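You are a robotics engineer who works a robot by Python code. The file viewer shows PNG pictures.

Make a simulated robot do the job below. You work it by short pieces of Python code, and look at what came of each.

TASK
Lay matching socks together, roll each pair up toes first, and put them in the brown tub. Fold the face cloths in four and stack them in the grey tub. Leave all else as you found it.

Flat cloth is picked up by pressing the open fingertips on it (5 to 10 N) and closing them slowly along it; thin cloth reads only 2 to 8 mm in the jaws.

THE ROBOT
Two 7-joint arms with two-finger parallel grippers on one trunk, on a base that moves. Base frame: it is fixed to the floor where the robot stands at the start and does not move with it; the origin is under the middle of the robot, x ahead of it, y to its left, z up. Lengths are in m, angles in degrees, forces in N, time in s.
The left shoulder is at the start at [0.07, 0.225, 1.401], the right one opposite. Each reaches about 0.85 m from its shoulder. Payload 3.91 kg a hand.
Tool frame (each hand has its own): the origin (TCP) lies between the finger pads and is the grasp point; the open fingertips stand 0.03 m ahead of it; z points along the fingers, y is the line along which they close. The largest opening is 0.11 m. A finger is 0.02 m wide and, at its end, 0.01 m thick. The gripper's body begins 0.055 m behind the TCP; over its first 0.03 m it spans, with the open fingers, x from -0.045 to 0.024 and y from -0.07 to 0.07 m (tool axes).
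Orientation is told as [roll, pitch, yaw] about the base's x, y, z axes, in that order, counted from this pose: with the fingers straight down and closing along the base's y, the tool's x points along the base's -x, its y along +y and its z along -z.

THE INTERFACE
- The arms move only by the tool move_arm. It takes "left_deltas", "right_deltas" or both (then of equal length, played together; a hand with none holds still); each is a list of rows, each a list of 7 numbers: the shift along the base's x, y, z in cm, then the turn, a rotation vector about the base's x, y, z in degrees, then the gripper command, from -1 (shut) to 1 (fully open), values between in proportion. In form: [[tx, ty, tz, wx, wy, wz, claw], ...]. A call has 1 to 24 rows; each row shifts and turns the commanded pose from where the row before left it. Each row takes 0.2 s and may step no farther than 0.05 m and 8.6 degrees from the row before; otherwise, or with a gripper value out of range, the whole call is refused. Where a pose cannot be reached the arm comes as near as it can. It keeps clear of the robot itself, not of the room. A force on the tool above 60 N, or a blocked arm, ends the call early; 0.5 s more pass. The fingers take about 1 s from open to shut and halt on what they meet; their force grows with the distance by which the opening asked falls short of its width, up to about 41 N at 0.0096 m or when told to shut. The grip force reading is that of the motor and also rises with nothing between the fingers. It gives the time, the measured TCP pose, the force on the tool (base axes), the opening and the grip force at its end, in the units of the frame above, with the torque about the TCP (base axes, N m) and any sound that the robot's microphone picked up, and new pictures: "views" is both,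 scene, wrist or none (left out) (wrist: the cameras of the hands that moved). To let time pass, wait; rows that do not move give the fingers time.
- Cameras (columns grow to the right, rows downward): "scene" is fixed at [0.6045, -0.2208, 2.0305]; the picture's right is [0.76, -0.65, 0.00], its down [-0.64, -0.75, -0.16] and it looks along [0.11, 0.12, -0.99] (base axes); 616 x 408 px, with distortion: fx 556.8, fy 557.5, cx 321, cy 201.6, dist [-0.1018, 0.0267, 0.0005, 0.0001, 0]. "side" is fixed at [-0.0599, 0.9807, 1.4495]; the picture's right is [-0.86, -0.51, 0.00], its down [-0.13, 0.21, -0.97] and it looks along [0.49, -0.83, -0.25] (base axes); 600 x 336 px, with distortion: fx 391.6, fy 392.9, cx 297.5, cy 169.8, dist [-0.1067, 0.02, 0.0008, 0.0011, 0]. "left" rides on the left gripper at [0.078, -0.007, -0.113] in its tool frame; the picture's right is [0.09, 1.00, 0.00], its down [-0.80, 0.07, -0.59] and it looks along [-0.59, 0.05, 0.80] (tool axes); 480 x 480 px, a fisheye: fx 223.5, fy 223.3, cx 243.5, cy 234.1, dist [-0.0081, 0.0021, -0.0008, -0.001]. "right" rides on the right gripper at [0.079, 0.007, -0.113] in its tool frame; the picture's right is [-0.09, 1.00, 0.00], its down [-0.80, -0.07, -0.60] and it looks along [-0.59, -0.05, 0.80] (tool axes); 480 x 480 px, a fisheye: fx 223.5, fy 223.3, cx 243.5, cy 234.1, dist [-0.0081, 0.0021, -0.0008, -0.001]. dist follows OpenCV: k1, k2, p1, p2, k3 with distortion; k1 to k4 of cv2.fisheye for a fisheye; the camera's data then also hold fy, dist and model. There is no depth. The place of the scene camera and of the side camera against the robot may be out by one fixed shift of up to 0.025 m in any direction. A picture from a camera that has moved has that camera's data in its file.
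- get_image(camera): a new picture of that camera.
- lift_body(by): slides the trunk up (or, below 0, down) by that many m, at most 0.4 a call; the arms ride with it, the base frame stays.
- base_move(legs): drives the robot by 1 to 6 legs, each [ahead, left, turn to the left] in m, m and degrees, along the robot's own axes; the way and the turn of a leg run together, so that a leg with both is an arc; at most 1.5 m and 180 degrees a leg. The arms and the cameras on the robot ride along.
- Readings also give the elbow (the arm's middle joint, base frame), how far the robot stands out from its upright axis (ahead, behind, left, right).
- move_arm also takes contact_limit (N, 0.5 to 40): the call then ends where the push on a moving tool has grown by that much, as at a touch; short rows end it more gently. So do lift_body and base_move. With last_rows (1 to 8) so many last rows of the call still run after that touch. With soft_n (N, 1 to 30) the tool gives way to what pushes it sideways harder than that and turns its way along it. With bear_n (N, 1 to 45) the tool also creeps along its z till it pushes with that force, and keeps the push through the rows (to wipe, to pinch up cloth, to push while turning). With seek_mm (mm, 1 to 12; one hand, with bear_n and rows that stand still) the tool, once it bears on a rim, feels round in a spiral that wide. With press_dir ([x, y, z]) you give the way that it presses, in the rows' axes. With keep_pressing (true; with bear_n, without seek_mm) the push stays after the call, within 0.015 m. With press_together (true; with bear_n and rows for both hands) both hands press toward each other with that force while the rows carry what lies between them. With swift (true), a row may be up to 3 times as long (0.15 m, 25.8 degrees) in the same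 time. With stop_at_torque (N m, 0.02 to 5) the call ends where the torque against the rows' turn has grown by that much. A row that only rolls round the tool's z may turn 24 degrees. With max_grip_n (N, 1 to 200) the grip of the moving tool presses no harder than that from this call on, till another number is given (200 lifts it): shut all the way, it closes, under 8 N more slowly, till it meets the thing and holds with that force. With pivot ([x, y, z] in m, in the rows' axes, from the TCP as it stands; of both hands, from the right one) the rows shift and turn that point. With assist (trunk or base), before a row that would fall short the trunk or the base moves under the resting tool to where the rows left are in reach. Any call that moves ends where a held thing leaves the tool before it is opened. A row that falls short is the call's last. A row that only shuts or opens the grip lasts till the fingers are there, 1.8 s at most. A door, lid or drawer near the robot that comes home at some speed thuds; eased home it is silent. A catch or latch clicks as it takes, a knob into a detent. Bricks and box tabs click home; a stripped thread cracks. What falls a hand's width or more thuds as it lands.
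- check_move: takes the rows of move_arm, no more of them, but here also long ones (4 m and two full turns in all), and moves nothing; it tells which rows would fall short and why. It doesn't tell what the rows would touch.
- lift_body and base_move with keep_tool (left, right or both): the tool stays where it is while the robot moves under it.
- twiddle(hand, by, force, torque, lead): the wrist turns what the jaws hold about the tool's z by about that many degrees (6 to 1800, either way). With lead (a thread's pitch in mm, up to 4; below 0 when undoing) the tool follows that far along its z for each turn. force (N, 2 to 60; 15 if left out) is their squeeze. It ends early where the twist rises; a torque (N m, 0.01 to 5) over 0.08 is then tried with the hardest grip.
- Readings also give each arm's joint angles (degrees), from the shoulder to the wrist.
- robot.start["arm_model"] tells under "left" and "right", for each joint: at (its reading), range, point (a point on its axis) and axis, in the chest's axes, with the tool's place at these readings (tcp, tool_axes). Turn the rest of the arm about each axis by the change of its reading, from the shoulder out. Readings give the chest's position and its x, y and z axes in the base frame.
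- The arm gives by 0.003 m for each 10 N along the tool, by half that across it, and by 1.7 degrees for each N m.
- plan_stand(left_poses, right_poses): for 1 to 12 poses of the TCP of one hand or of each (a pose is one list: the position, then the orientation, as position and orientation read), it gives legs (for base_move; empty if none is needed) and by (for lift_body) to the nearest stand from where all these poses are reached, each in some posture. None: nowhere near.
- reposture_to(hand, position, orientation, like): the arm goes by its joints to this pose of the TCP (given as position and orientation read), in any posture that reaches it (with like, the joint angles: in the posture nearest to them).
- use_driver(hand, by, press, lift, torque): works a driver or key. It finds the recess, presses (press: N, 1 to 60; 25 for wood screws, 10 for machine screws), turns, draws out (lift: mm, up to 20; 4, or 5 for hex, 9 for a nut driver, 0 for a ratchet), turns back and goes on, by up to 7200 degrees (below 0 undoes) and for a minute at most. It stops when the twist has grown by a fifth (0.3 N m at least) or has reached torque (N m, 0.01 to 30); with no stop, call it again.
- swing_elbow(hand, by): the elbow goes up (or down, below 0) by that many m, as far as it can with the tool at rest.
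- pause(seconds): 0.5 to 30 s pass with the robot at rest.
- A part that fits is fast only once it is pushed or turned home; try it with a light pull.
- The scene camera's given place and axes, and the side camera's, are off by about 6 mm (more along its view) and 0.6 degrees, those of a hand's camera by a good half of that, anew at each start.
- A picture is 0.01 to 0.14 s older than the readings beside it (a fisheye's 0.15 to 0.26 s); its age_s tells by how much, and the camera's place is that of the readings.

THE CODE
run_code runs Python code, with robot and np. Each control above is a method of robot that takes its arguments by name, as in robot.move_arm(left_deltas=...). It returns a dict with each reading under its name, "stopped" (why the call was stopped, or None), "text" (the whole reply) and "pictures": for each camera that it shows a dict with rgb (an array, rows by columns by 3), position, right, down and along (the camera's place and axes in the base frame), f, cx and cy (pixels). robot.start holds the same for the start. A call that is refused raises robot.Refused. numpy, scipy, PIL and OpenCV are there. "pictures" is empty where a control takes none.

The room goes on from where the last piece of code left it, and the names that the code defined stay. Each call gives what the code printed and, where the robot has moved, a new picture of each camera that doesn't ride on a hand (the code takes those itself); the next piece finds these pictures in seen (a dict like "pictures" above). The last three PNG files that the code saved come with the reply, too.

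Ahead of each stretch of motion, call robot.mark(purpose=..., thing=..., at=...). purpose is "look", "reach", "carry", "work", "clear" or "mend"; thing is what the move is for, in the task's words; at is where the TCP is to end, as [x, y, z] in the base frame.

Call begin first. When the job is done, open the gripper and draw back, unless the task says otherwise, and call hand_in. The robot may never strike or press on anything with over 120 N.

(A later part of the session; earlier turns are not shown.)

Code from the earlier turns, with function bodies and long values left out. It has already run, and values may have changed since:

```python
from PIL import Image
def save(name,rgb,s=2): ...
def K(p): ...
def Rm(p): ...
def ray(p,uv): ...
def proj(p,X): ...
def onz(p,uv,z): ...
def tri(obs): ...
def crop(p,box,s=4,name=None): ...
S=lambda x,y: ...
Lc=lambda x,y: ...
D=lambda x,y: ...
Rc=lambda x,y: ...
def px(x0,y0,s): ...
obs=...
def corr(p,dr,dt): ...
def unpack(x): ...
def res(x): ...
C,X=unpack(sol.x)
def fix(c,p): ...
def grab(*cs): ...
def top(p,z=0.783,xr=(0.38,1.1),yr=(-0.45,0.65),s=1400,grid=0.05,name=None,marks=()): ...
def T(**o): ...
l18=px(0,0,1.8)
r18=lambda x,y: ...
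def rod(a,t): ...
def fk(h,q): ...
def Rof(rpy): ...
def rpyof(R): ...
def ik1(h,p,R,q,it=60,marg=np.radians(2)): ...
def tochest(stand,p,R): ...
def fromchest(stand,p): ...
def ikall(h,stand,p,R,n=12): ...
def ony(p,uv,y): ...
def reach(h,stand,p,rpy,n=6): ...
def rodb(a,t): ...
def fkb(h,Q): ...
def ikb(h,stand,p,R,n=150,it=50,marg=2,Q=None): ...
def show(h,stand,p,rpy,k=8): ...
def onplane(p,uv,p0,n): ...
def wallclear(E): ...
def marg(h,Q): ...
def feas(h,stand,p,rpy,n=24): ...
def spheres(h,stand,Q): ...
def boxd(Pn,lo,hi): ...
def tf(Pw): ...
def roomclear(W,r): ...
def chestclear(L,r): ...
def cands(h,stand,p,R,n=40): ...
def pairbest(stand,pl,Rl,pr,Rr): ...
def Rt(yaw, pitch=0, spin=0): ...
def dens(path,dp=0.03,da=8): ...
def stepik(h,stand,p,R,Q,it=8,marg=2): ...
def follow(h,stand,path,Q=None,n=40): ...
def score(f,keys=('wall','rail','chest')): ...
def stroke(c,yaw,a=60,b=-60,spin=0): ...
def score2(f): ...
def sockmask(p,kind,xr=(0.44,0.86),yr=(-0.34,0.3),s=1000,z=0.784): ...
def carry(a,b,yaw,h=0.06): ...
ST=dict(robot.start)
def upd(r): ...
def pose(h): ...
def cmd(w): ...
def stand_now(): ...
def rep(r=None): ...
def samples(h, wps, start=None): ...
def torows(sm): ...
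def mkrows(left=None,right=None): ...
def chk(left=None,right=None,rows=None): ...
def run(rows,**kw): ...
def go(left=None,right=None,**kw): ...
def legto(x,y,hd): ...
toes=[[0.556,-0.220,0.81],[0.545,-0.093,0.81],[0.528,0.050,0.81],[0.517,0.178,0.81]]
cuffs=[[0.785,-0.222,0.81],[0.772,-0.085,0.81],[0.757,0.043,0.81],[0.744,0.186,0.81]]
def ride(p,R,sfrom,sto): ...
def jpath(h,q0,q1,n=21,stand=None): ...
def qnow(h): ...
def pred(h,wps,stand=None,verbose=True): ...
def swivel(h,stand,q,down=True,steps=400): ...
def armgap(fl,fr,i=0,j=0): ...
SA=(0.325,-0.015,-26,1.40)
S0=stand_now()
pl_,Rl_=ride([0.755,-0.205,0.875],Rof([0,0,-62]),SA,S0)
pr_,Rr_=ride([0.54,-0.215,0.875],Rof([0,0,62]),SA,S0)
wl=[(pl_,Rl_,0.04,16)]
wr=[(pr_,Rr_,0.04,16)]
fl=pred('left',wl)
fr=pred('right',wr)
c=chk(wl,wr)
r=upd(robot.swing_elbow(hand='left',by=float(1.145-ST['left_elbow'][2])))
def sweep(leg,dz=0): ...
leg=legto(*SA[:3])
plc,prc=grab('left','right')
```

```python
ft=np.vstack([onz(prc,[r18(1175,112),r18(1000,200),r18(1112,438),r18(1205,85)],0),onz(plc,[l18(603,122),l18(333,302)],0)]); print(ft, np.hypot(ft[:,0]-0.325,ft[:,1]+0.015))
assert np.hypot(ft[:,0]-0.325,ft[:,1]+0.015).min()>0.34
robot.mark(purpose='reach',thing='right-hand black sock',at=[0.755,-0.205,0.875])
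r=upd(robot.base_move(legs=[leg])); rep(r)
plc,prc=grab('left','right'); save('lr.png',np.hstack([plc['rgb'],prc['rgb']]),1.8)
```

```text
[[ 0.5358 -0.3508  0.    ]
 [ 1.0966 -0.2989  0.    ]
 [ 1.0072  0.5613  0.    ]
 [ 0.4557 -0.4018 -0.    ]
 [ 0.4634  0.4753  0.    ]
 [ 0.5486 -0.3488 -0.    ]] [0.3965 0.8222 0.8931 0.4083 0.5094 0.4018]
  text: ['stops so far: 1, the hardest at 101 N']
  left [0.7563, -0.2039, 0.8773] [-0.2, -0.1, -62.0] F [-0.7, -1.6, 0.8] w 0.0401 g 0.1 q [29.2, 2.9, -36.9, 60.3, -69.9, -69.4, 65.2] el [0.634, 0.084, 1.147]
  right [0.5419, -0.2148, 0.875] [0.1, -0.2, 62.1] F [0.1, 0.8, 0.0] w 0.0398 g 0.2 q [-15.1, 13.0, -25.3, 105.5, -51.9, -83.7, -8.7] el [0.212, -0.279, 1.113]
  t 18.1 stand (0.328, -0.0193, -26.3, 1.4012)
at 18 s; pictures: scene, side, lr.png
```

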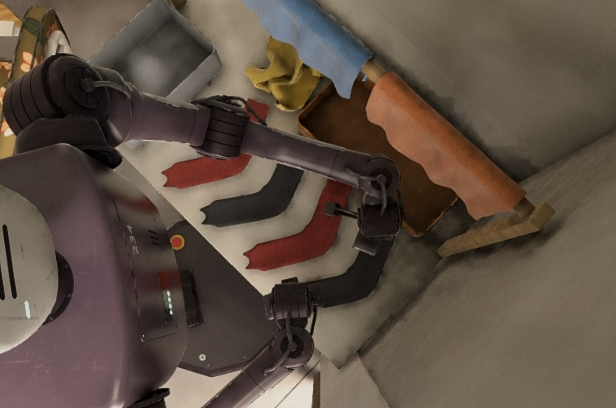

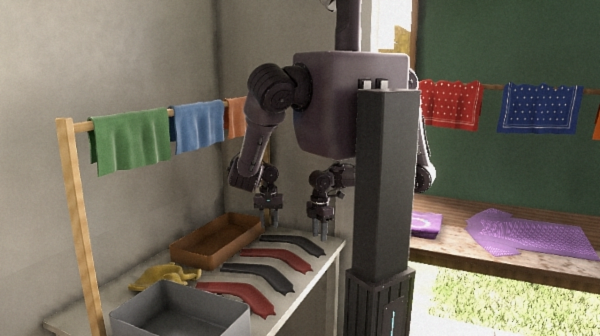

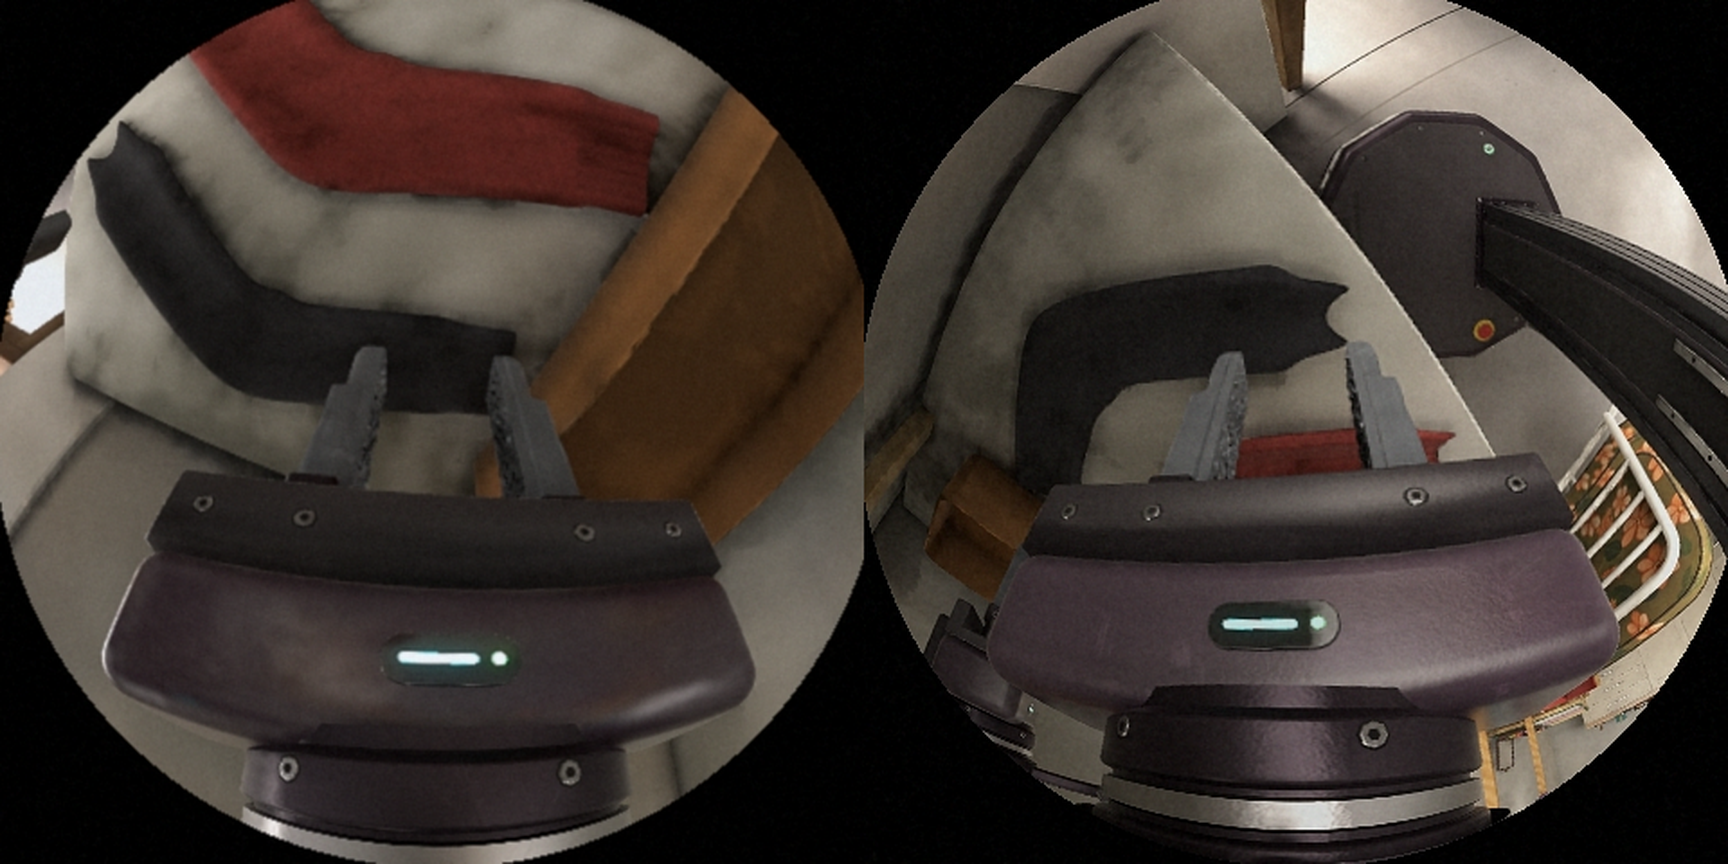

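```python
def bright(im,g=0.6): return (255*(np.asarray(im)/255.)**g).astype(np.uint8)
a=top(plc,z=0.784,xr=(0.47,0.87),yr=(-0.36,-0.02),s=2200,grid=0.02); b=top(prc,z=0.784,xr=(0.47,0.87),yr=(-0.36,-0.02),s=2200,grid=0.02)
Image.fromarray(bright(np.hstack([a,b]))).save('a.png')
print(tri([(plc,l18(123,121)),(prc,r18(1348,343))]),tri([(plc,l18(89,162)),(prc,r18(1349,287))]))
print(tri([(plc,l18(123,121)),(C['scene'],obs['b2tL']['scene'])]),tri([(prc,r18(1349,287)),(C['scene'],obs['b2tR']['scene'])]),tri([(plc,l18(658,118)),(C['scene'],obs['r2cL']['scene'])]))
```

```text
(array([ 0.5276, -0.1833,  0.7824]), [array([-0.3, -0.9]), array([-1. , -0.5])]) (array([ 0.5105, -0.2135,  0.7854]), [array([-0.4, -1.4]), array([-1.8, -0.9])])
(array([ 0.5283, -0.1836,  0.7824]), [array([ 0. , -0.5]), array([0.2, 0.1])]) (array([ 0.51  , -0.2114,  0.7834]), [array([-0.4,  0.1]), array([-0.2,  0. ])]) (array([ 0.7805, -0.0463,  0.7948]), [array([-0.1, -0.3]), array([ 0.1, -0. ])])
at 18 s; pictures: a.png
```

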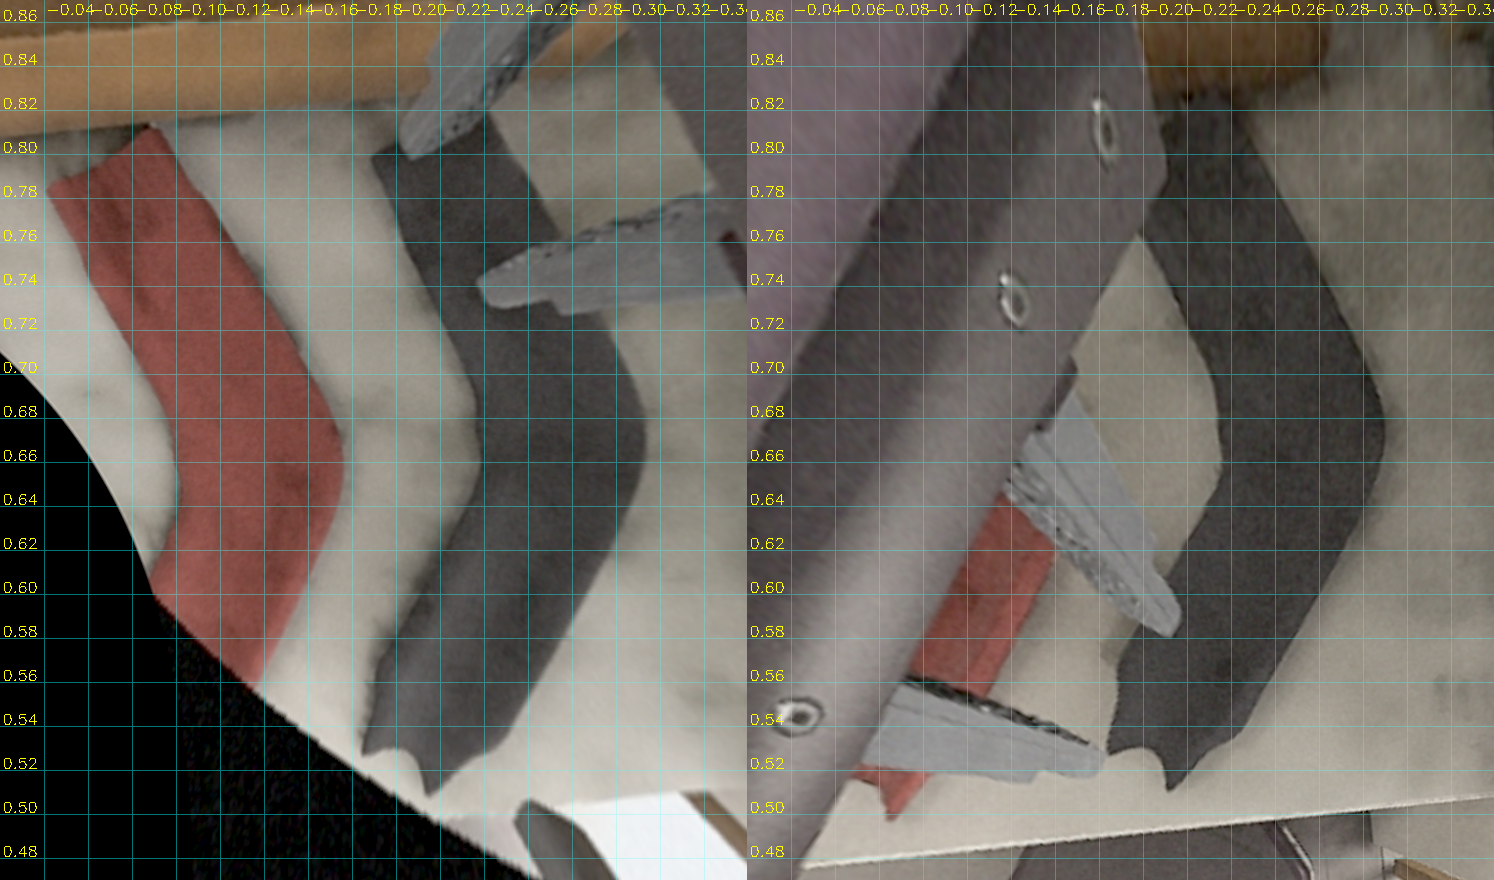

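```python
def hv(a): return np.array([np.cos(np.radians(a)),np.sin(np.radians(a)),0.])
df,dl=hv(-28),hv(27)
pt=np.array([0.558,-0.2195,0.826]); pc=np.array([0.774,-0.227,0.826])
RT,RC=Rof([0,0,62]),Rof([0,0,-63])
wl=[(pc+[0,0,0.02],RC,0.036,3),(pc,RC,0.036,2)]; wr=[(pt+[0,0,0.02],RT,0.036,3),(pt,RT,0.036,2)]
pred('left',wl);pred('right',wr)
robot.mark(purpose='reach',thing='right-hand black sock, cuff and toe',at=[0.774,-0.227,0.814])
r=go(wl,wr); assert not r['stopped']
def pinchrows(w0,shift,still=6,step=0.004,end=3):
    n=int(np.ceil(w0/step)); rows=[[0,0,0,0,0,0,cmd(w0)]]*still
    for k in range(1,n+1):
        s=np.array(shift)*100/(n-1) if k>1 else np.zeros(3)
        rows=rows+[[float(s[0]),float(s[1]),float(s[2]),0,0,0,cmd(w0*(1-k/n))]]
    return rows+[[0,0,0,0,0,0,-1.]]*end
r=run({'left':pinchrows(0.036,-0.014*dl),'right':pinchrows(0.036,0.014*df)},bear_n=7)
plc,prc=grab('left','right'); save('lr.png',bright(np.hstack([plc['rgb'],prc['rgb']]),0.7),1.8)
```

```text
pred left err 0.0000 [ 36.  -2. -46.  40. -51. -58.  50.] el [0.65 0.05 1.17] {'wall': 0.07, 'rail': 0.047, 'postL': 0.381, 'back': 0.239, 'grey': 0.288, 'brown': 0.025, 'chest': 0.046}
pred right err 0.0000 [ -6.  18. -35.  94. -44. -74.  -8.] el [ 0.24 -0.32  1.11] {'wall': 0.059, 'rail': 0.257, 'postL': 0.704, 'back': 0.46, 'grey': 0.447, 'brown': 0.194, 'chest': 0.074}
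  text: ["left joints allow a turn about the tool's z of: [300.0, -110.0]", "right joints allow a turn about the tool's z of: [210.0, -260.0]", 'stops so far: 1, the hardest at 101 N']
  left [0.774, -0.2272, 0.8261] [-0.1, -0.2, -63.0] F [-2.2, -0.9, 2.0] w 0.0371 g 0.1 q [35.8, -0.9, -46.1, 42.1, -51.3, -58.1, 50.6] el [0.648, 0.053, 1.166]
  right [0.5586, -0.22, 0.8267] [-0.2, 0.0, 62.1] F [-0.3, 0.6, 0.1] w 0.036 g 0.0 q [-6.2, 18.3, -35.7, 94.5, -43.2, -74.2, -7.9] el [0.241, -0.32, 1.113]
  t 20.3 stand (0.328, -0.0193, -26.3, 1.4012)
  text: ["left joints allow a turn about the tool's z of: [300.0, -90.0]", "right joints allow a turn about the tool's z of: [190.0, -260.0]", 'stops so far: 1, the hardest at 101 N']
  left [0.7616, -0.234, 0.8126] [0.2, -0.1, -63.0] F [0.6, 0.8, 7.5] w 0.0044 g 13.7 q [35.8, -3.0, -48.2, 38.8, -47.3, -56.7, 48.6] el [0.642, 0.043, 1.167]
  right [0.5706, -0.2259, 0.8125] [-0.3, -0.2, 62.2] F [-2.6, 2.0, 7.4] w 0.0037 g 9.9 q [-3.0, 18.0, -37.3, 89.8, -41.5, -71.4, -9.1] el [0.255, -0.325, 1.112]
  t 24.5 stand (0.328, -0.0193, -26.3, 1.4012)
at 26 s; pictures: scene, side, lr.png
```

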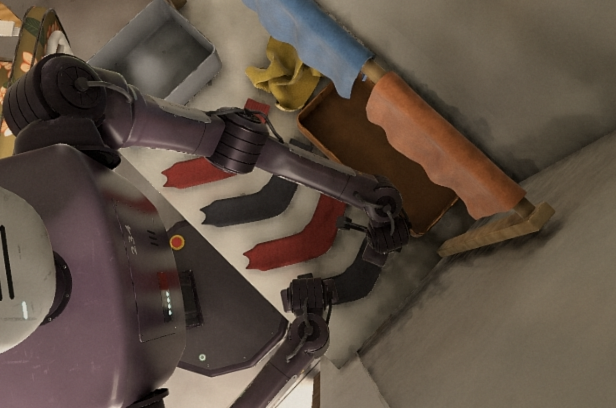

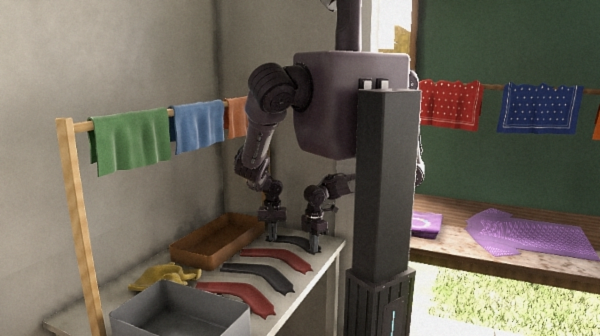

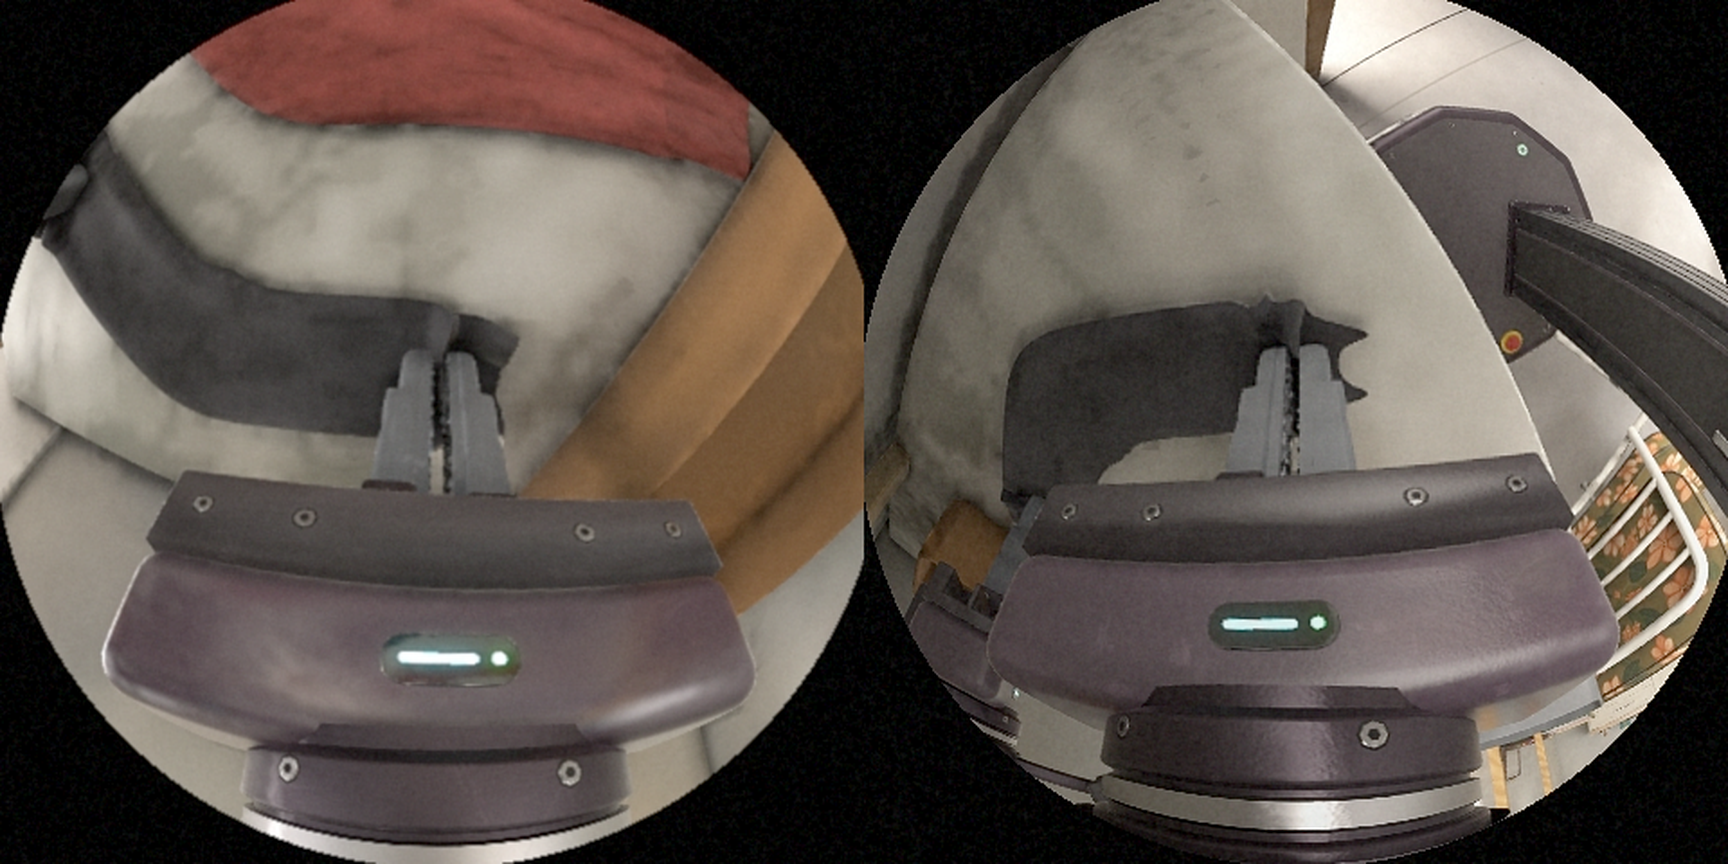

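```python
pL,_=pose('left'); pR,_=pose('right')
tgL=pL+[-0.026,0.2655,0]; tgR=pR+[-0.028,0.271,0]
wl=[(pL+[0,0.005,0.05],RC,0,3),(pL+[-0.004,0.04,0.09],RC,0,3),(tgL+[0.003,-0.035,0.085],RC,0,8)]
wr=[(pR+[0,0.005,0.05],RT,0,3),(pR+[-0.004,0.04,0.09],RT,0,3),(tgR+[0.003,-0.035,0.085],RT,0,8)]
fl=pred('left',wl);fr=pred('right',wr); print(armgap(fl,fr).min())
c=chk(wl,wr); assert 'every row' in c['text']
robot.mark(purpose='carry',thing='black sock onto its mate',at=[float(v) for v in tgL])
r=go(wl,wr)
plc,prc,psd=grab('left','right','side'); save('lr.png',bright(np.hstack([plc['rgb'],prc['rgb']]),0.7),1.8); crop(psd,(150,170,380,336),6,'b.png')
```

```text
pred left err 0.0000 [ -7.  -4.  12.  98. -82. -93.  33.] el [0.47 0.14 1.1 ] {'wall': 0.065, 'rail': 0.029, 'postL': 0.383, 'back': 0.233, 'grey': 0.204, 'brown': 0.016, 'chest': 0.026}
pred right err 0.0000 [ -1.   0. -64.  91. -40. -91.  15.] el [ 0.3  -0.24  1.1 ] {'wall': 0.052, 'rail': 0.222, 'postL': 0.496, 'back': 0.448, 'grey': 0.235, 'brown': 0.18, 'chest': 0.025}
0.016364616661474568
check: every row is in reach
  text: ["left joints allow a turn about the tool's z of: [200.0, -210.0]", "right joints allow a turn about the tool's z of: [240.0, -90.0]", 'stops so far: 1, the hardest at 101 N']
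  left [0.7377, -0.0032, 0.8964] [-0.1, 0.0, -63.0] F [-1.7, -2.0, 0.7] w 0.0044 g 13.4 q [-7.7, -4.1, 11.0, 98.9, -77.4, -92.5, 29.0] el [0.463, 0.145, 1.101]
  right [0.5458, 0.0104, 0.8959] [0.5, 0.2, 62.0] F [0.6, -0.1, 0.0] w 0.0037 g 9.6 q [-1.3, -0.1, -63.6, 91.3, -38.9, -91.4, 14.3] el [0.301, -0.236, 1.101]
  t 31.2 stand (0.328, -0.0193, -26.3, 1.4005)
at 31 s; pictures: scene, side, lr.png, b.png
```

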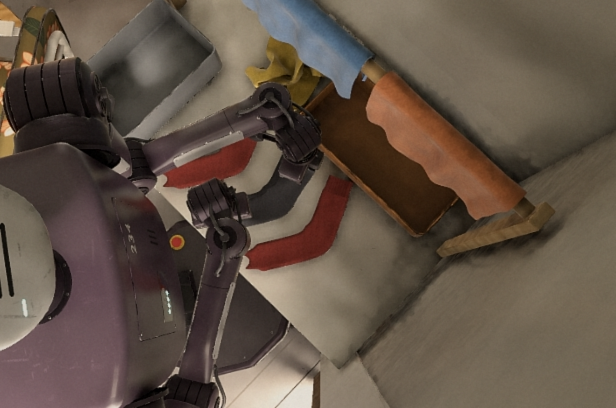

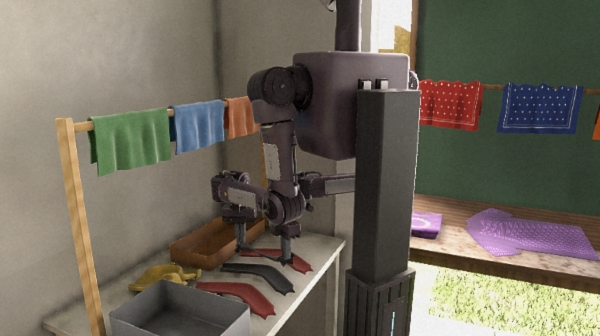

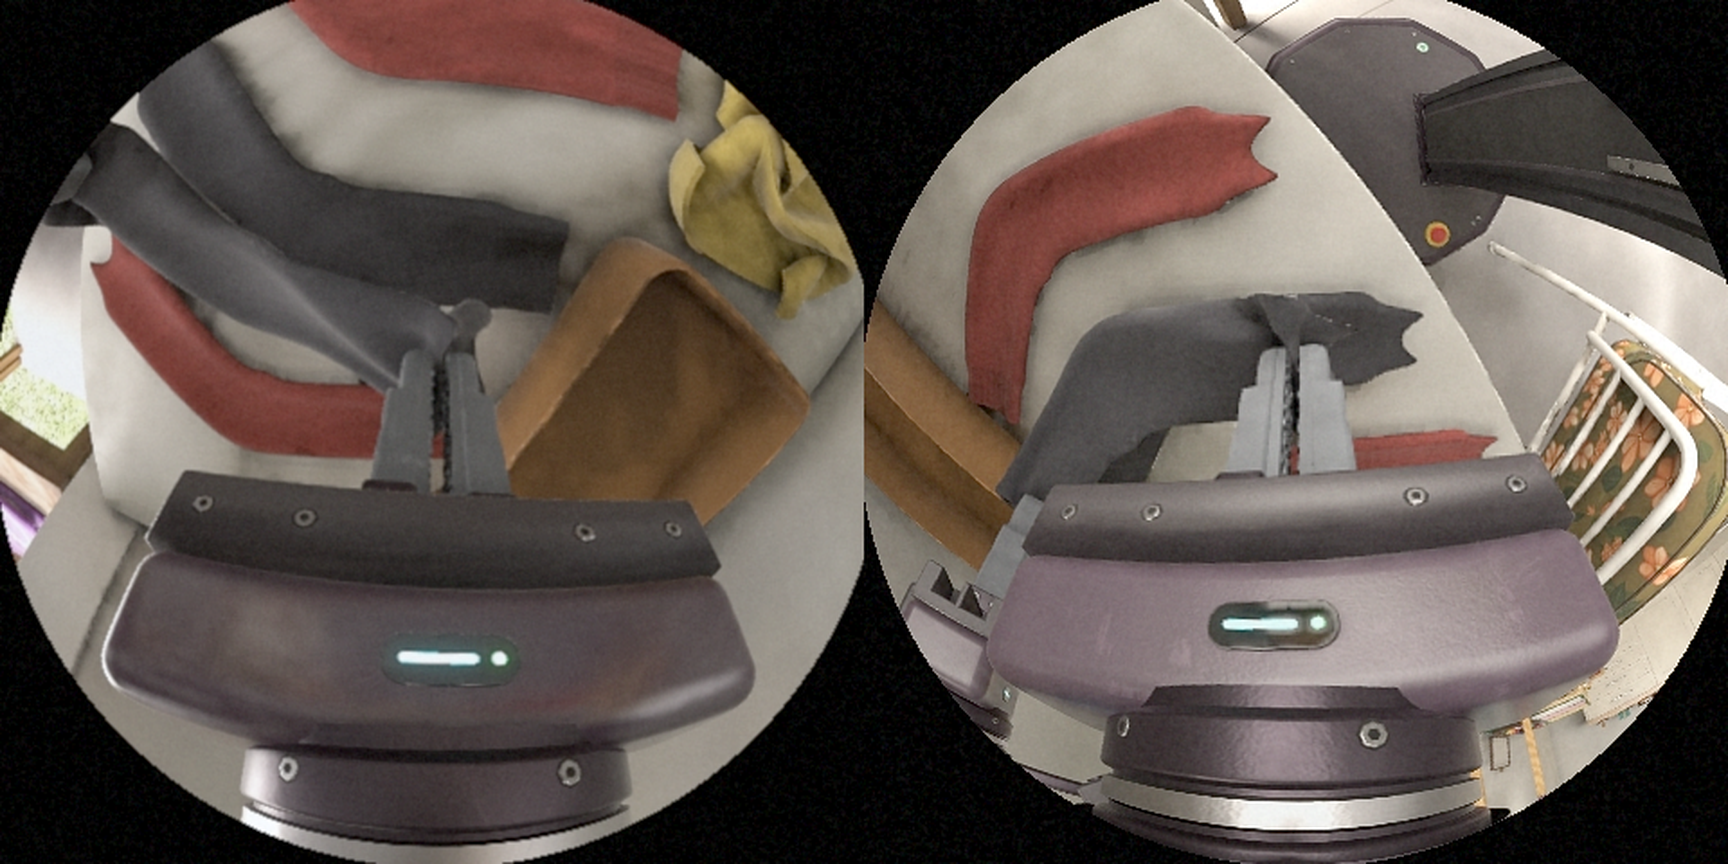

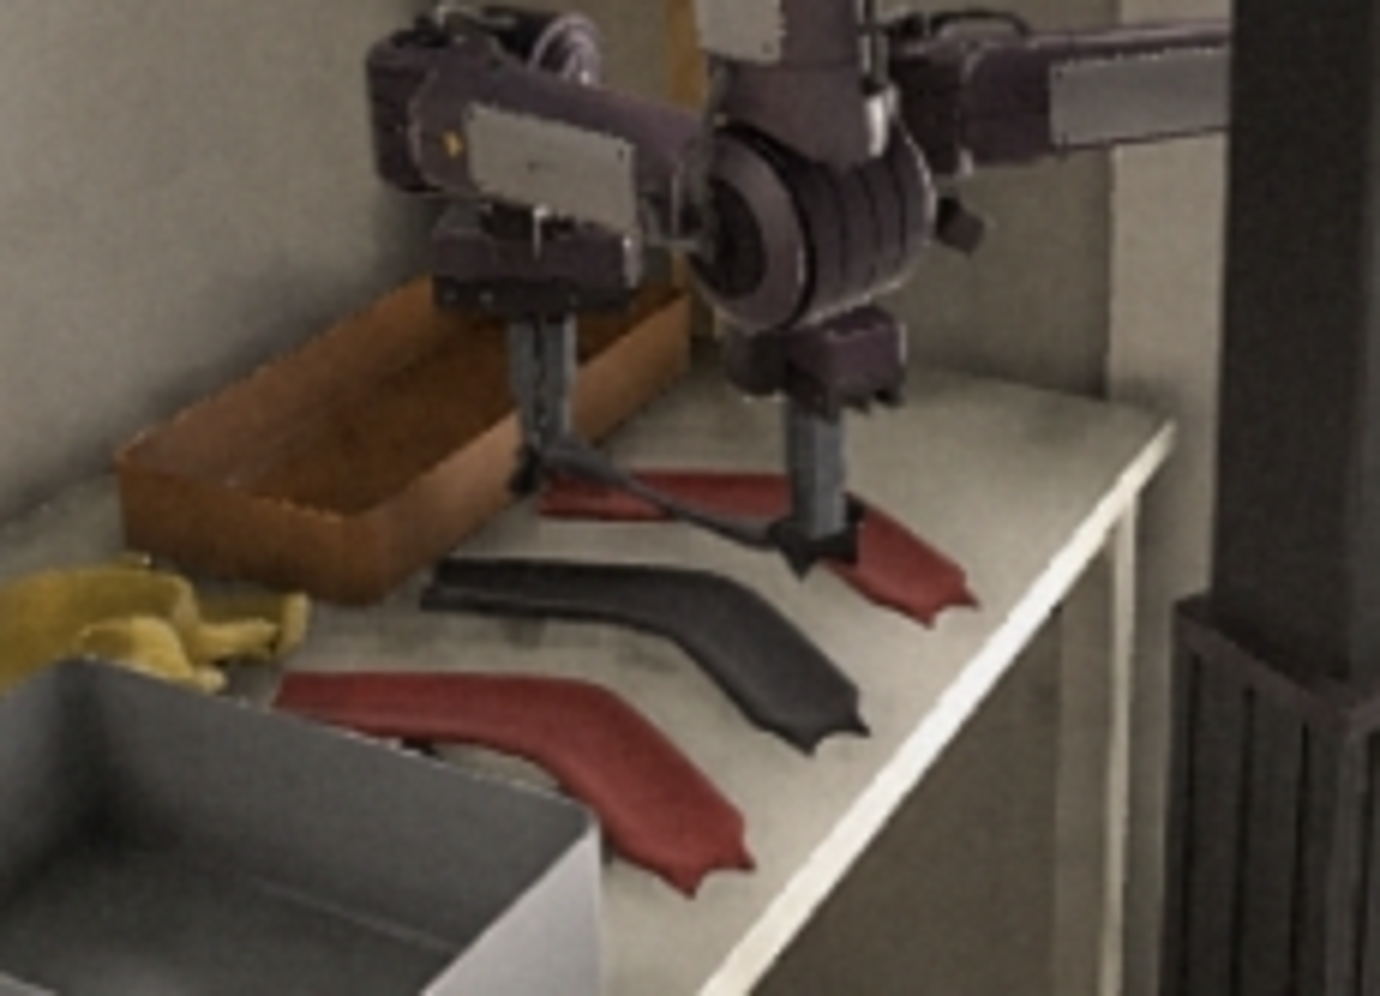

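```python
tL=np.r_[tgL[:2],0.818]; tR=np.r_[tgR[:2],0.818]
wl=[(tL+[0,-0.02,0.03],RC,0,4),(tL,RC,0,5)]
wr=[(tR+[0,-0.02,0.03],RT,0,4),(tR,RT,0,5)]
fl=pred('left',wl);fr=pred('right',wr); print(armgap(fl,fr).round(3))
c=chk(wl,wr); assert 'every row' in c['text']
r=go(wl,wr); assert not r['stopped']
plc,prc,psd=grab('left','right','side'); save('lr.png',bright(np.hstack([plc['rgb'],prc['rgb']]),0.6),1.8); crop(psd,(150,170,380,336),6,'b.png')
```

```text
pred left err 0.0000 [ -9.  21. -11.  90. -55. -67.  30.] el [0.52 0.26 1.12] {'wall': 0.297, 'rail': 0.068, 'postL': 0.293, 'back': 0.254, 'grey': 0.176, 'brown': 0.019, 'chest': 0.028}
pred right err 0.0000 [  8.  -4. -78.  72. -30. -76.  19.] el [ 0.35 -0.23  1.11] {'wall': 0.123, 'rail': 0.222, 'postL': 0.466, 'back': 0.447, 'grey': 0.184, 'brown': 0.179, 'chest': 0.008}
[0.016 0.03  0.043 0.045 0.046 0.046 0.046 0.046 0.046 0.046]
check: every row is in reach
  text: ["left joints allow a turn about the tool's z of: [280.0, -140.0]", "right joints allow a turn about the tool's z of: [110.0, -40.0]", 'stops so far: 1, the hardest at 101 N']
  left [0.7358, 0.0321, 0.8182] [-0.1, 0.0, -63.0] F [-1.5, -1.8, 2.4] w 0.0044 g 13.0 q [-10.1, 19.2, -8.5, 90.1, -53.2, -68.4, 26.6] el [0.504, 0.251, 1.118]
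  right [0.5429, 0.0451, 0.8183] [-0.1, 0.1, 62.0] F [-0.2, -0.1, 0.9] w 0.0037 g 9.5 q [8.1, -4.1, -77.8, 72.0, -29.4, -75.9, 18.3] el [0.35, -0.235, 1.107]
  t 33.6 stand (0.328, -0.0194, -26.3, 1.4012)
at 34 s; pictures: scene, side, lr.png, b.png
```

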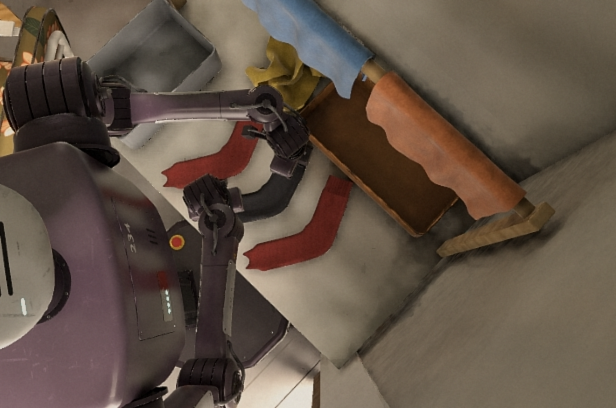

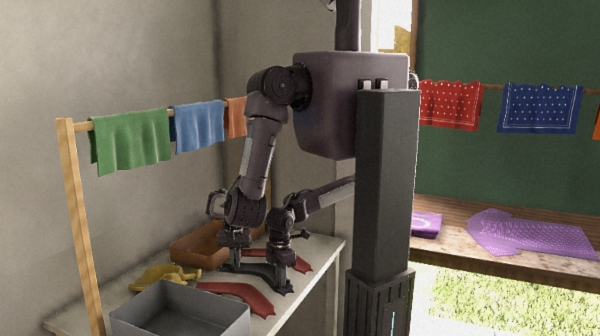

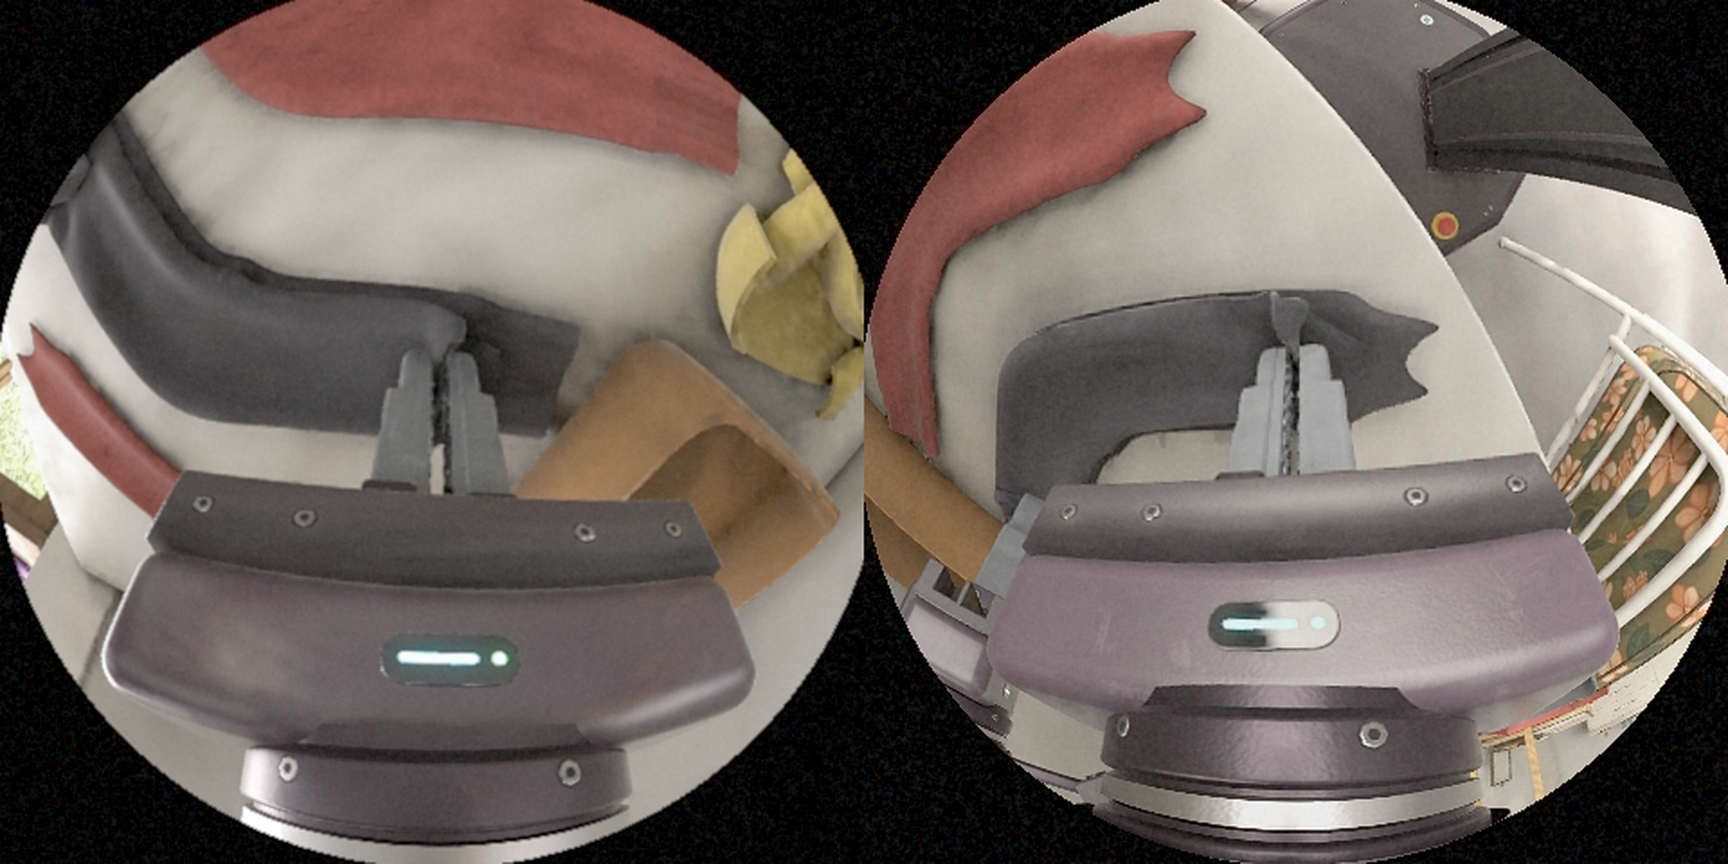

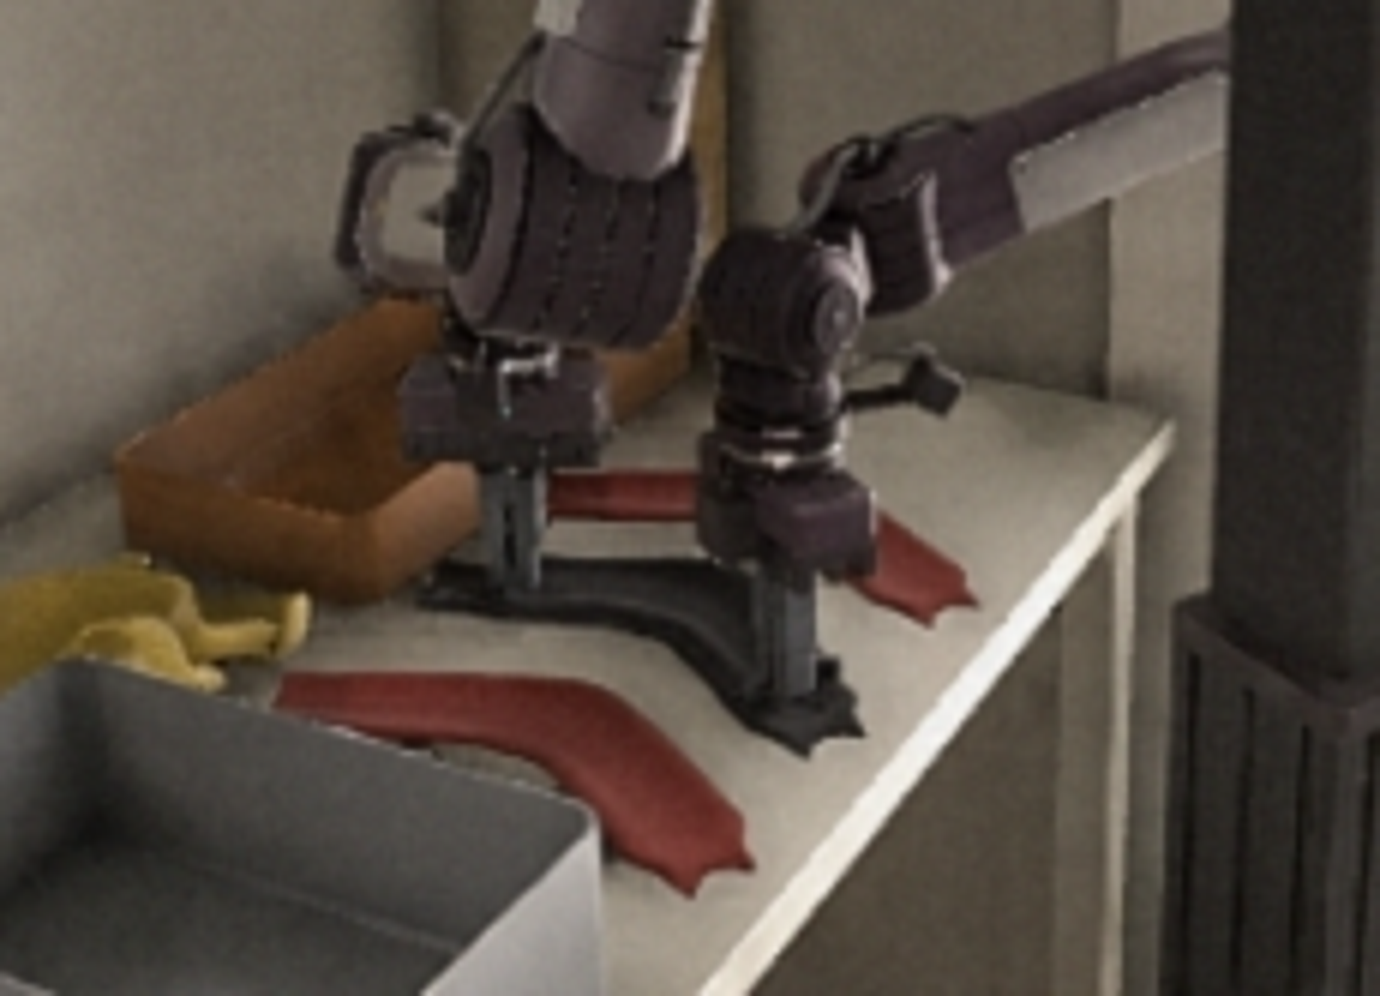

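```python
def zoom2(ps,box=(150,110,350,270),s=4.5,g=0.5,name='a.png'):
    Image.fromarray(bright(np.hstack([np.asarray(crop(p,box,s)) for p in ps]),g)).save(name)
zoom2([plc,prc],(170,130,340,260),5,0.45)
```

```text
at 34 s; pictures: a.png
```

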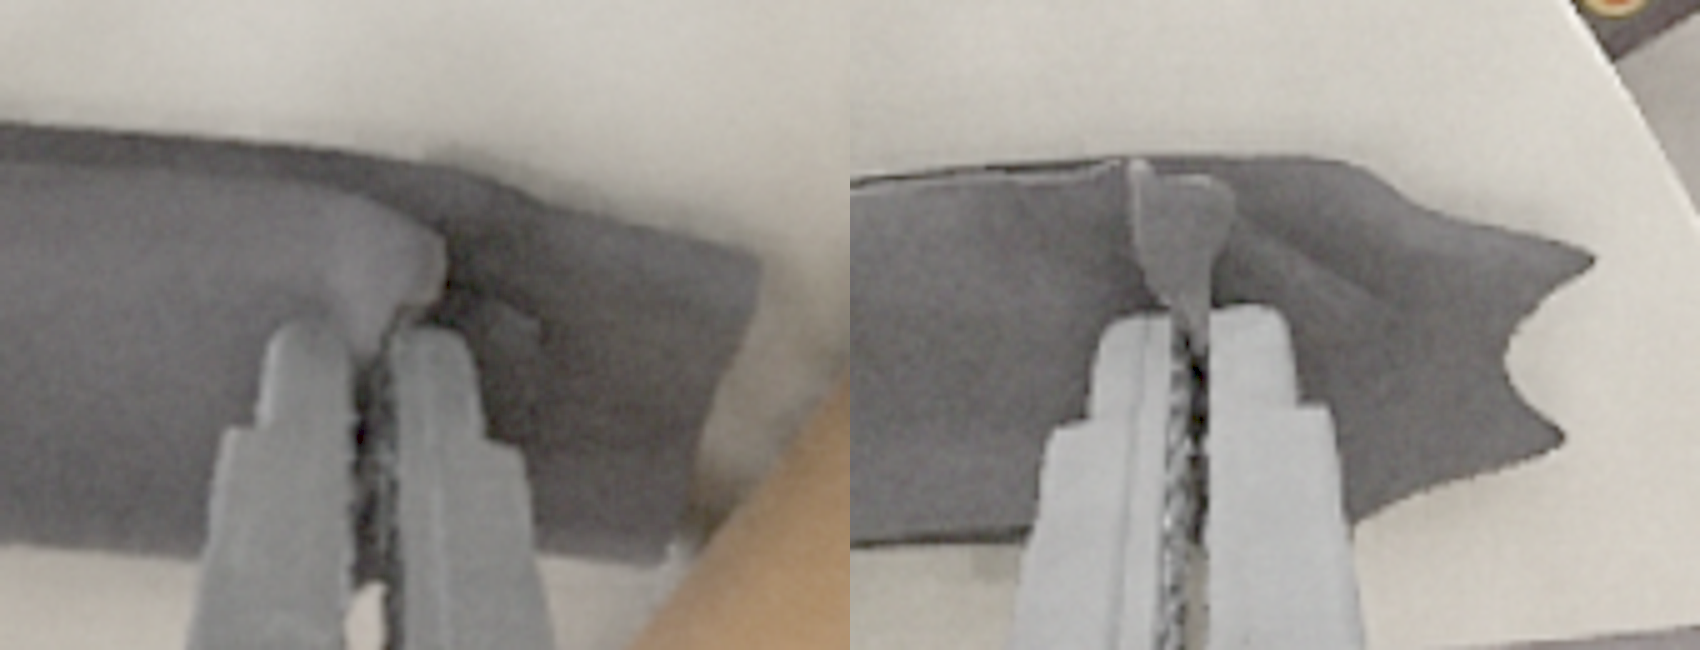

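```python
pL,_=pose('left'); pR,_=pose('right')
wl=[(pL+[0,0,0.026],RC,0,3),(None,None,0,1),(None,None,0.036,2),(None,None,0.036,2)]
wr=[(pR+[0,0,0.026],RT,0,3),(None,None,0,1),(None,None,0.036,2),(None,None,0.036,2)]
robot.mark(purpose='clear',thing='black sock, let the ends drop flat',at=[float(v) for v in pL+[0,0,0.026]])
r=go(wl,wr)
plc,prc,psd=grab('left','right','side'); zoom2([plc,prc],(100,100,380,280),3.2,0.45); crop(psd,(190,220,330,320),9,'b.png')
```

```text
text: ["left joints allow a turn about the tool's z of: [260.0, -140.0]", "right joints allow a turn about the tool's z of: [140.0, -50.0]", 'stops so far: 1, the hardest at 101 N']
  left [0.7358, 0.0321, 0.8439] [-0.1, 0.1, -63.1] F [-1.0, -1.5, 2.1] w 0.0364 g 0.1 q [-11.1, 15.0, -2.3, 94.2, -61.6, -73.9, 29.1] el [0.491, 0.237, 1.113]
  right [0.5425, 0.0454, 0.8441] [0.1, 0.1, 62.0] F [0.4, 0.5, 0.0] w 0.0357 g 0.1 q [5.9, -3.4, -74.8, 77.4, -31.8, -80.8, 18.1] el [0.339, -0.234, 1.105]
  t 36.4 stand (0.328, -0.0194, -26.3, 1.4012)
at 36 s; pictures: scene, side, a.png, b.png
```

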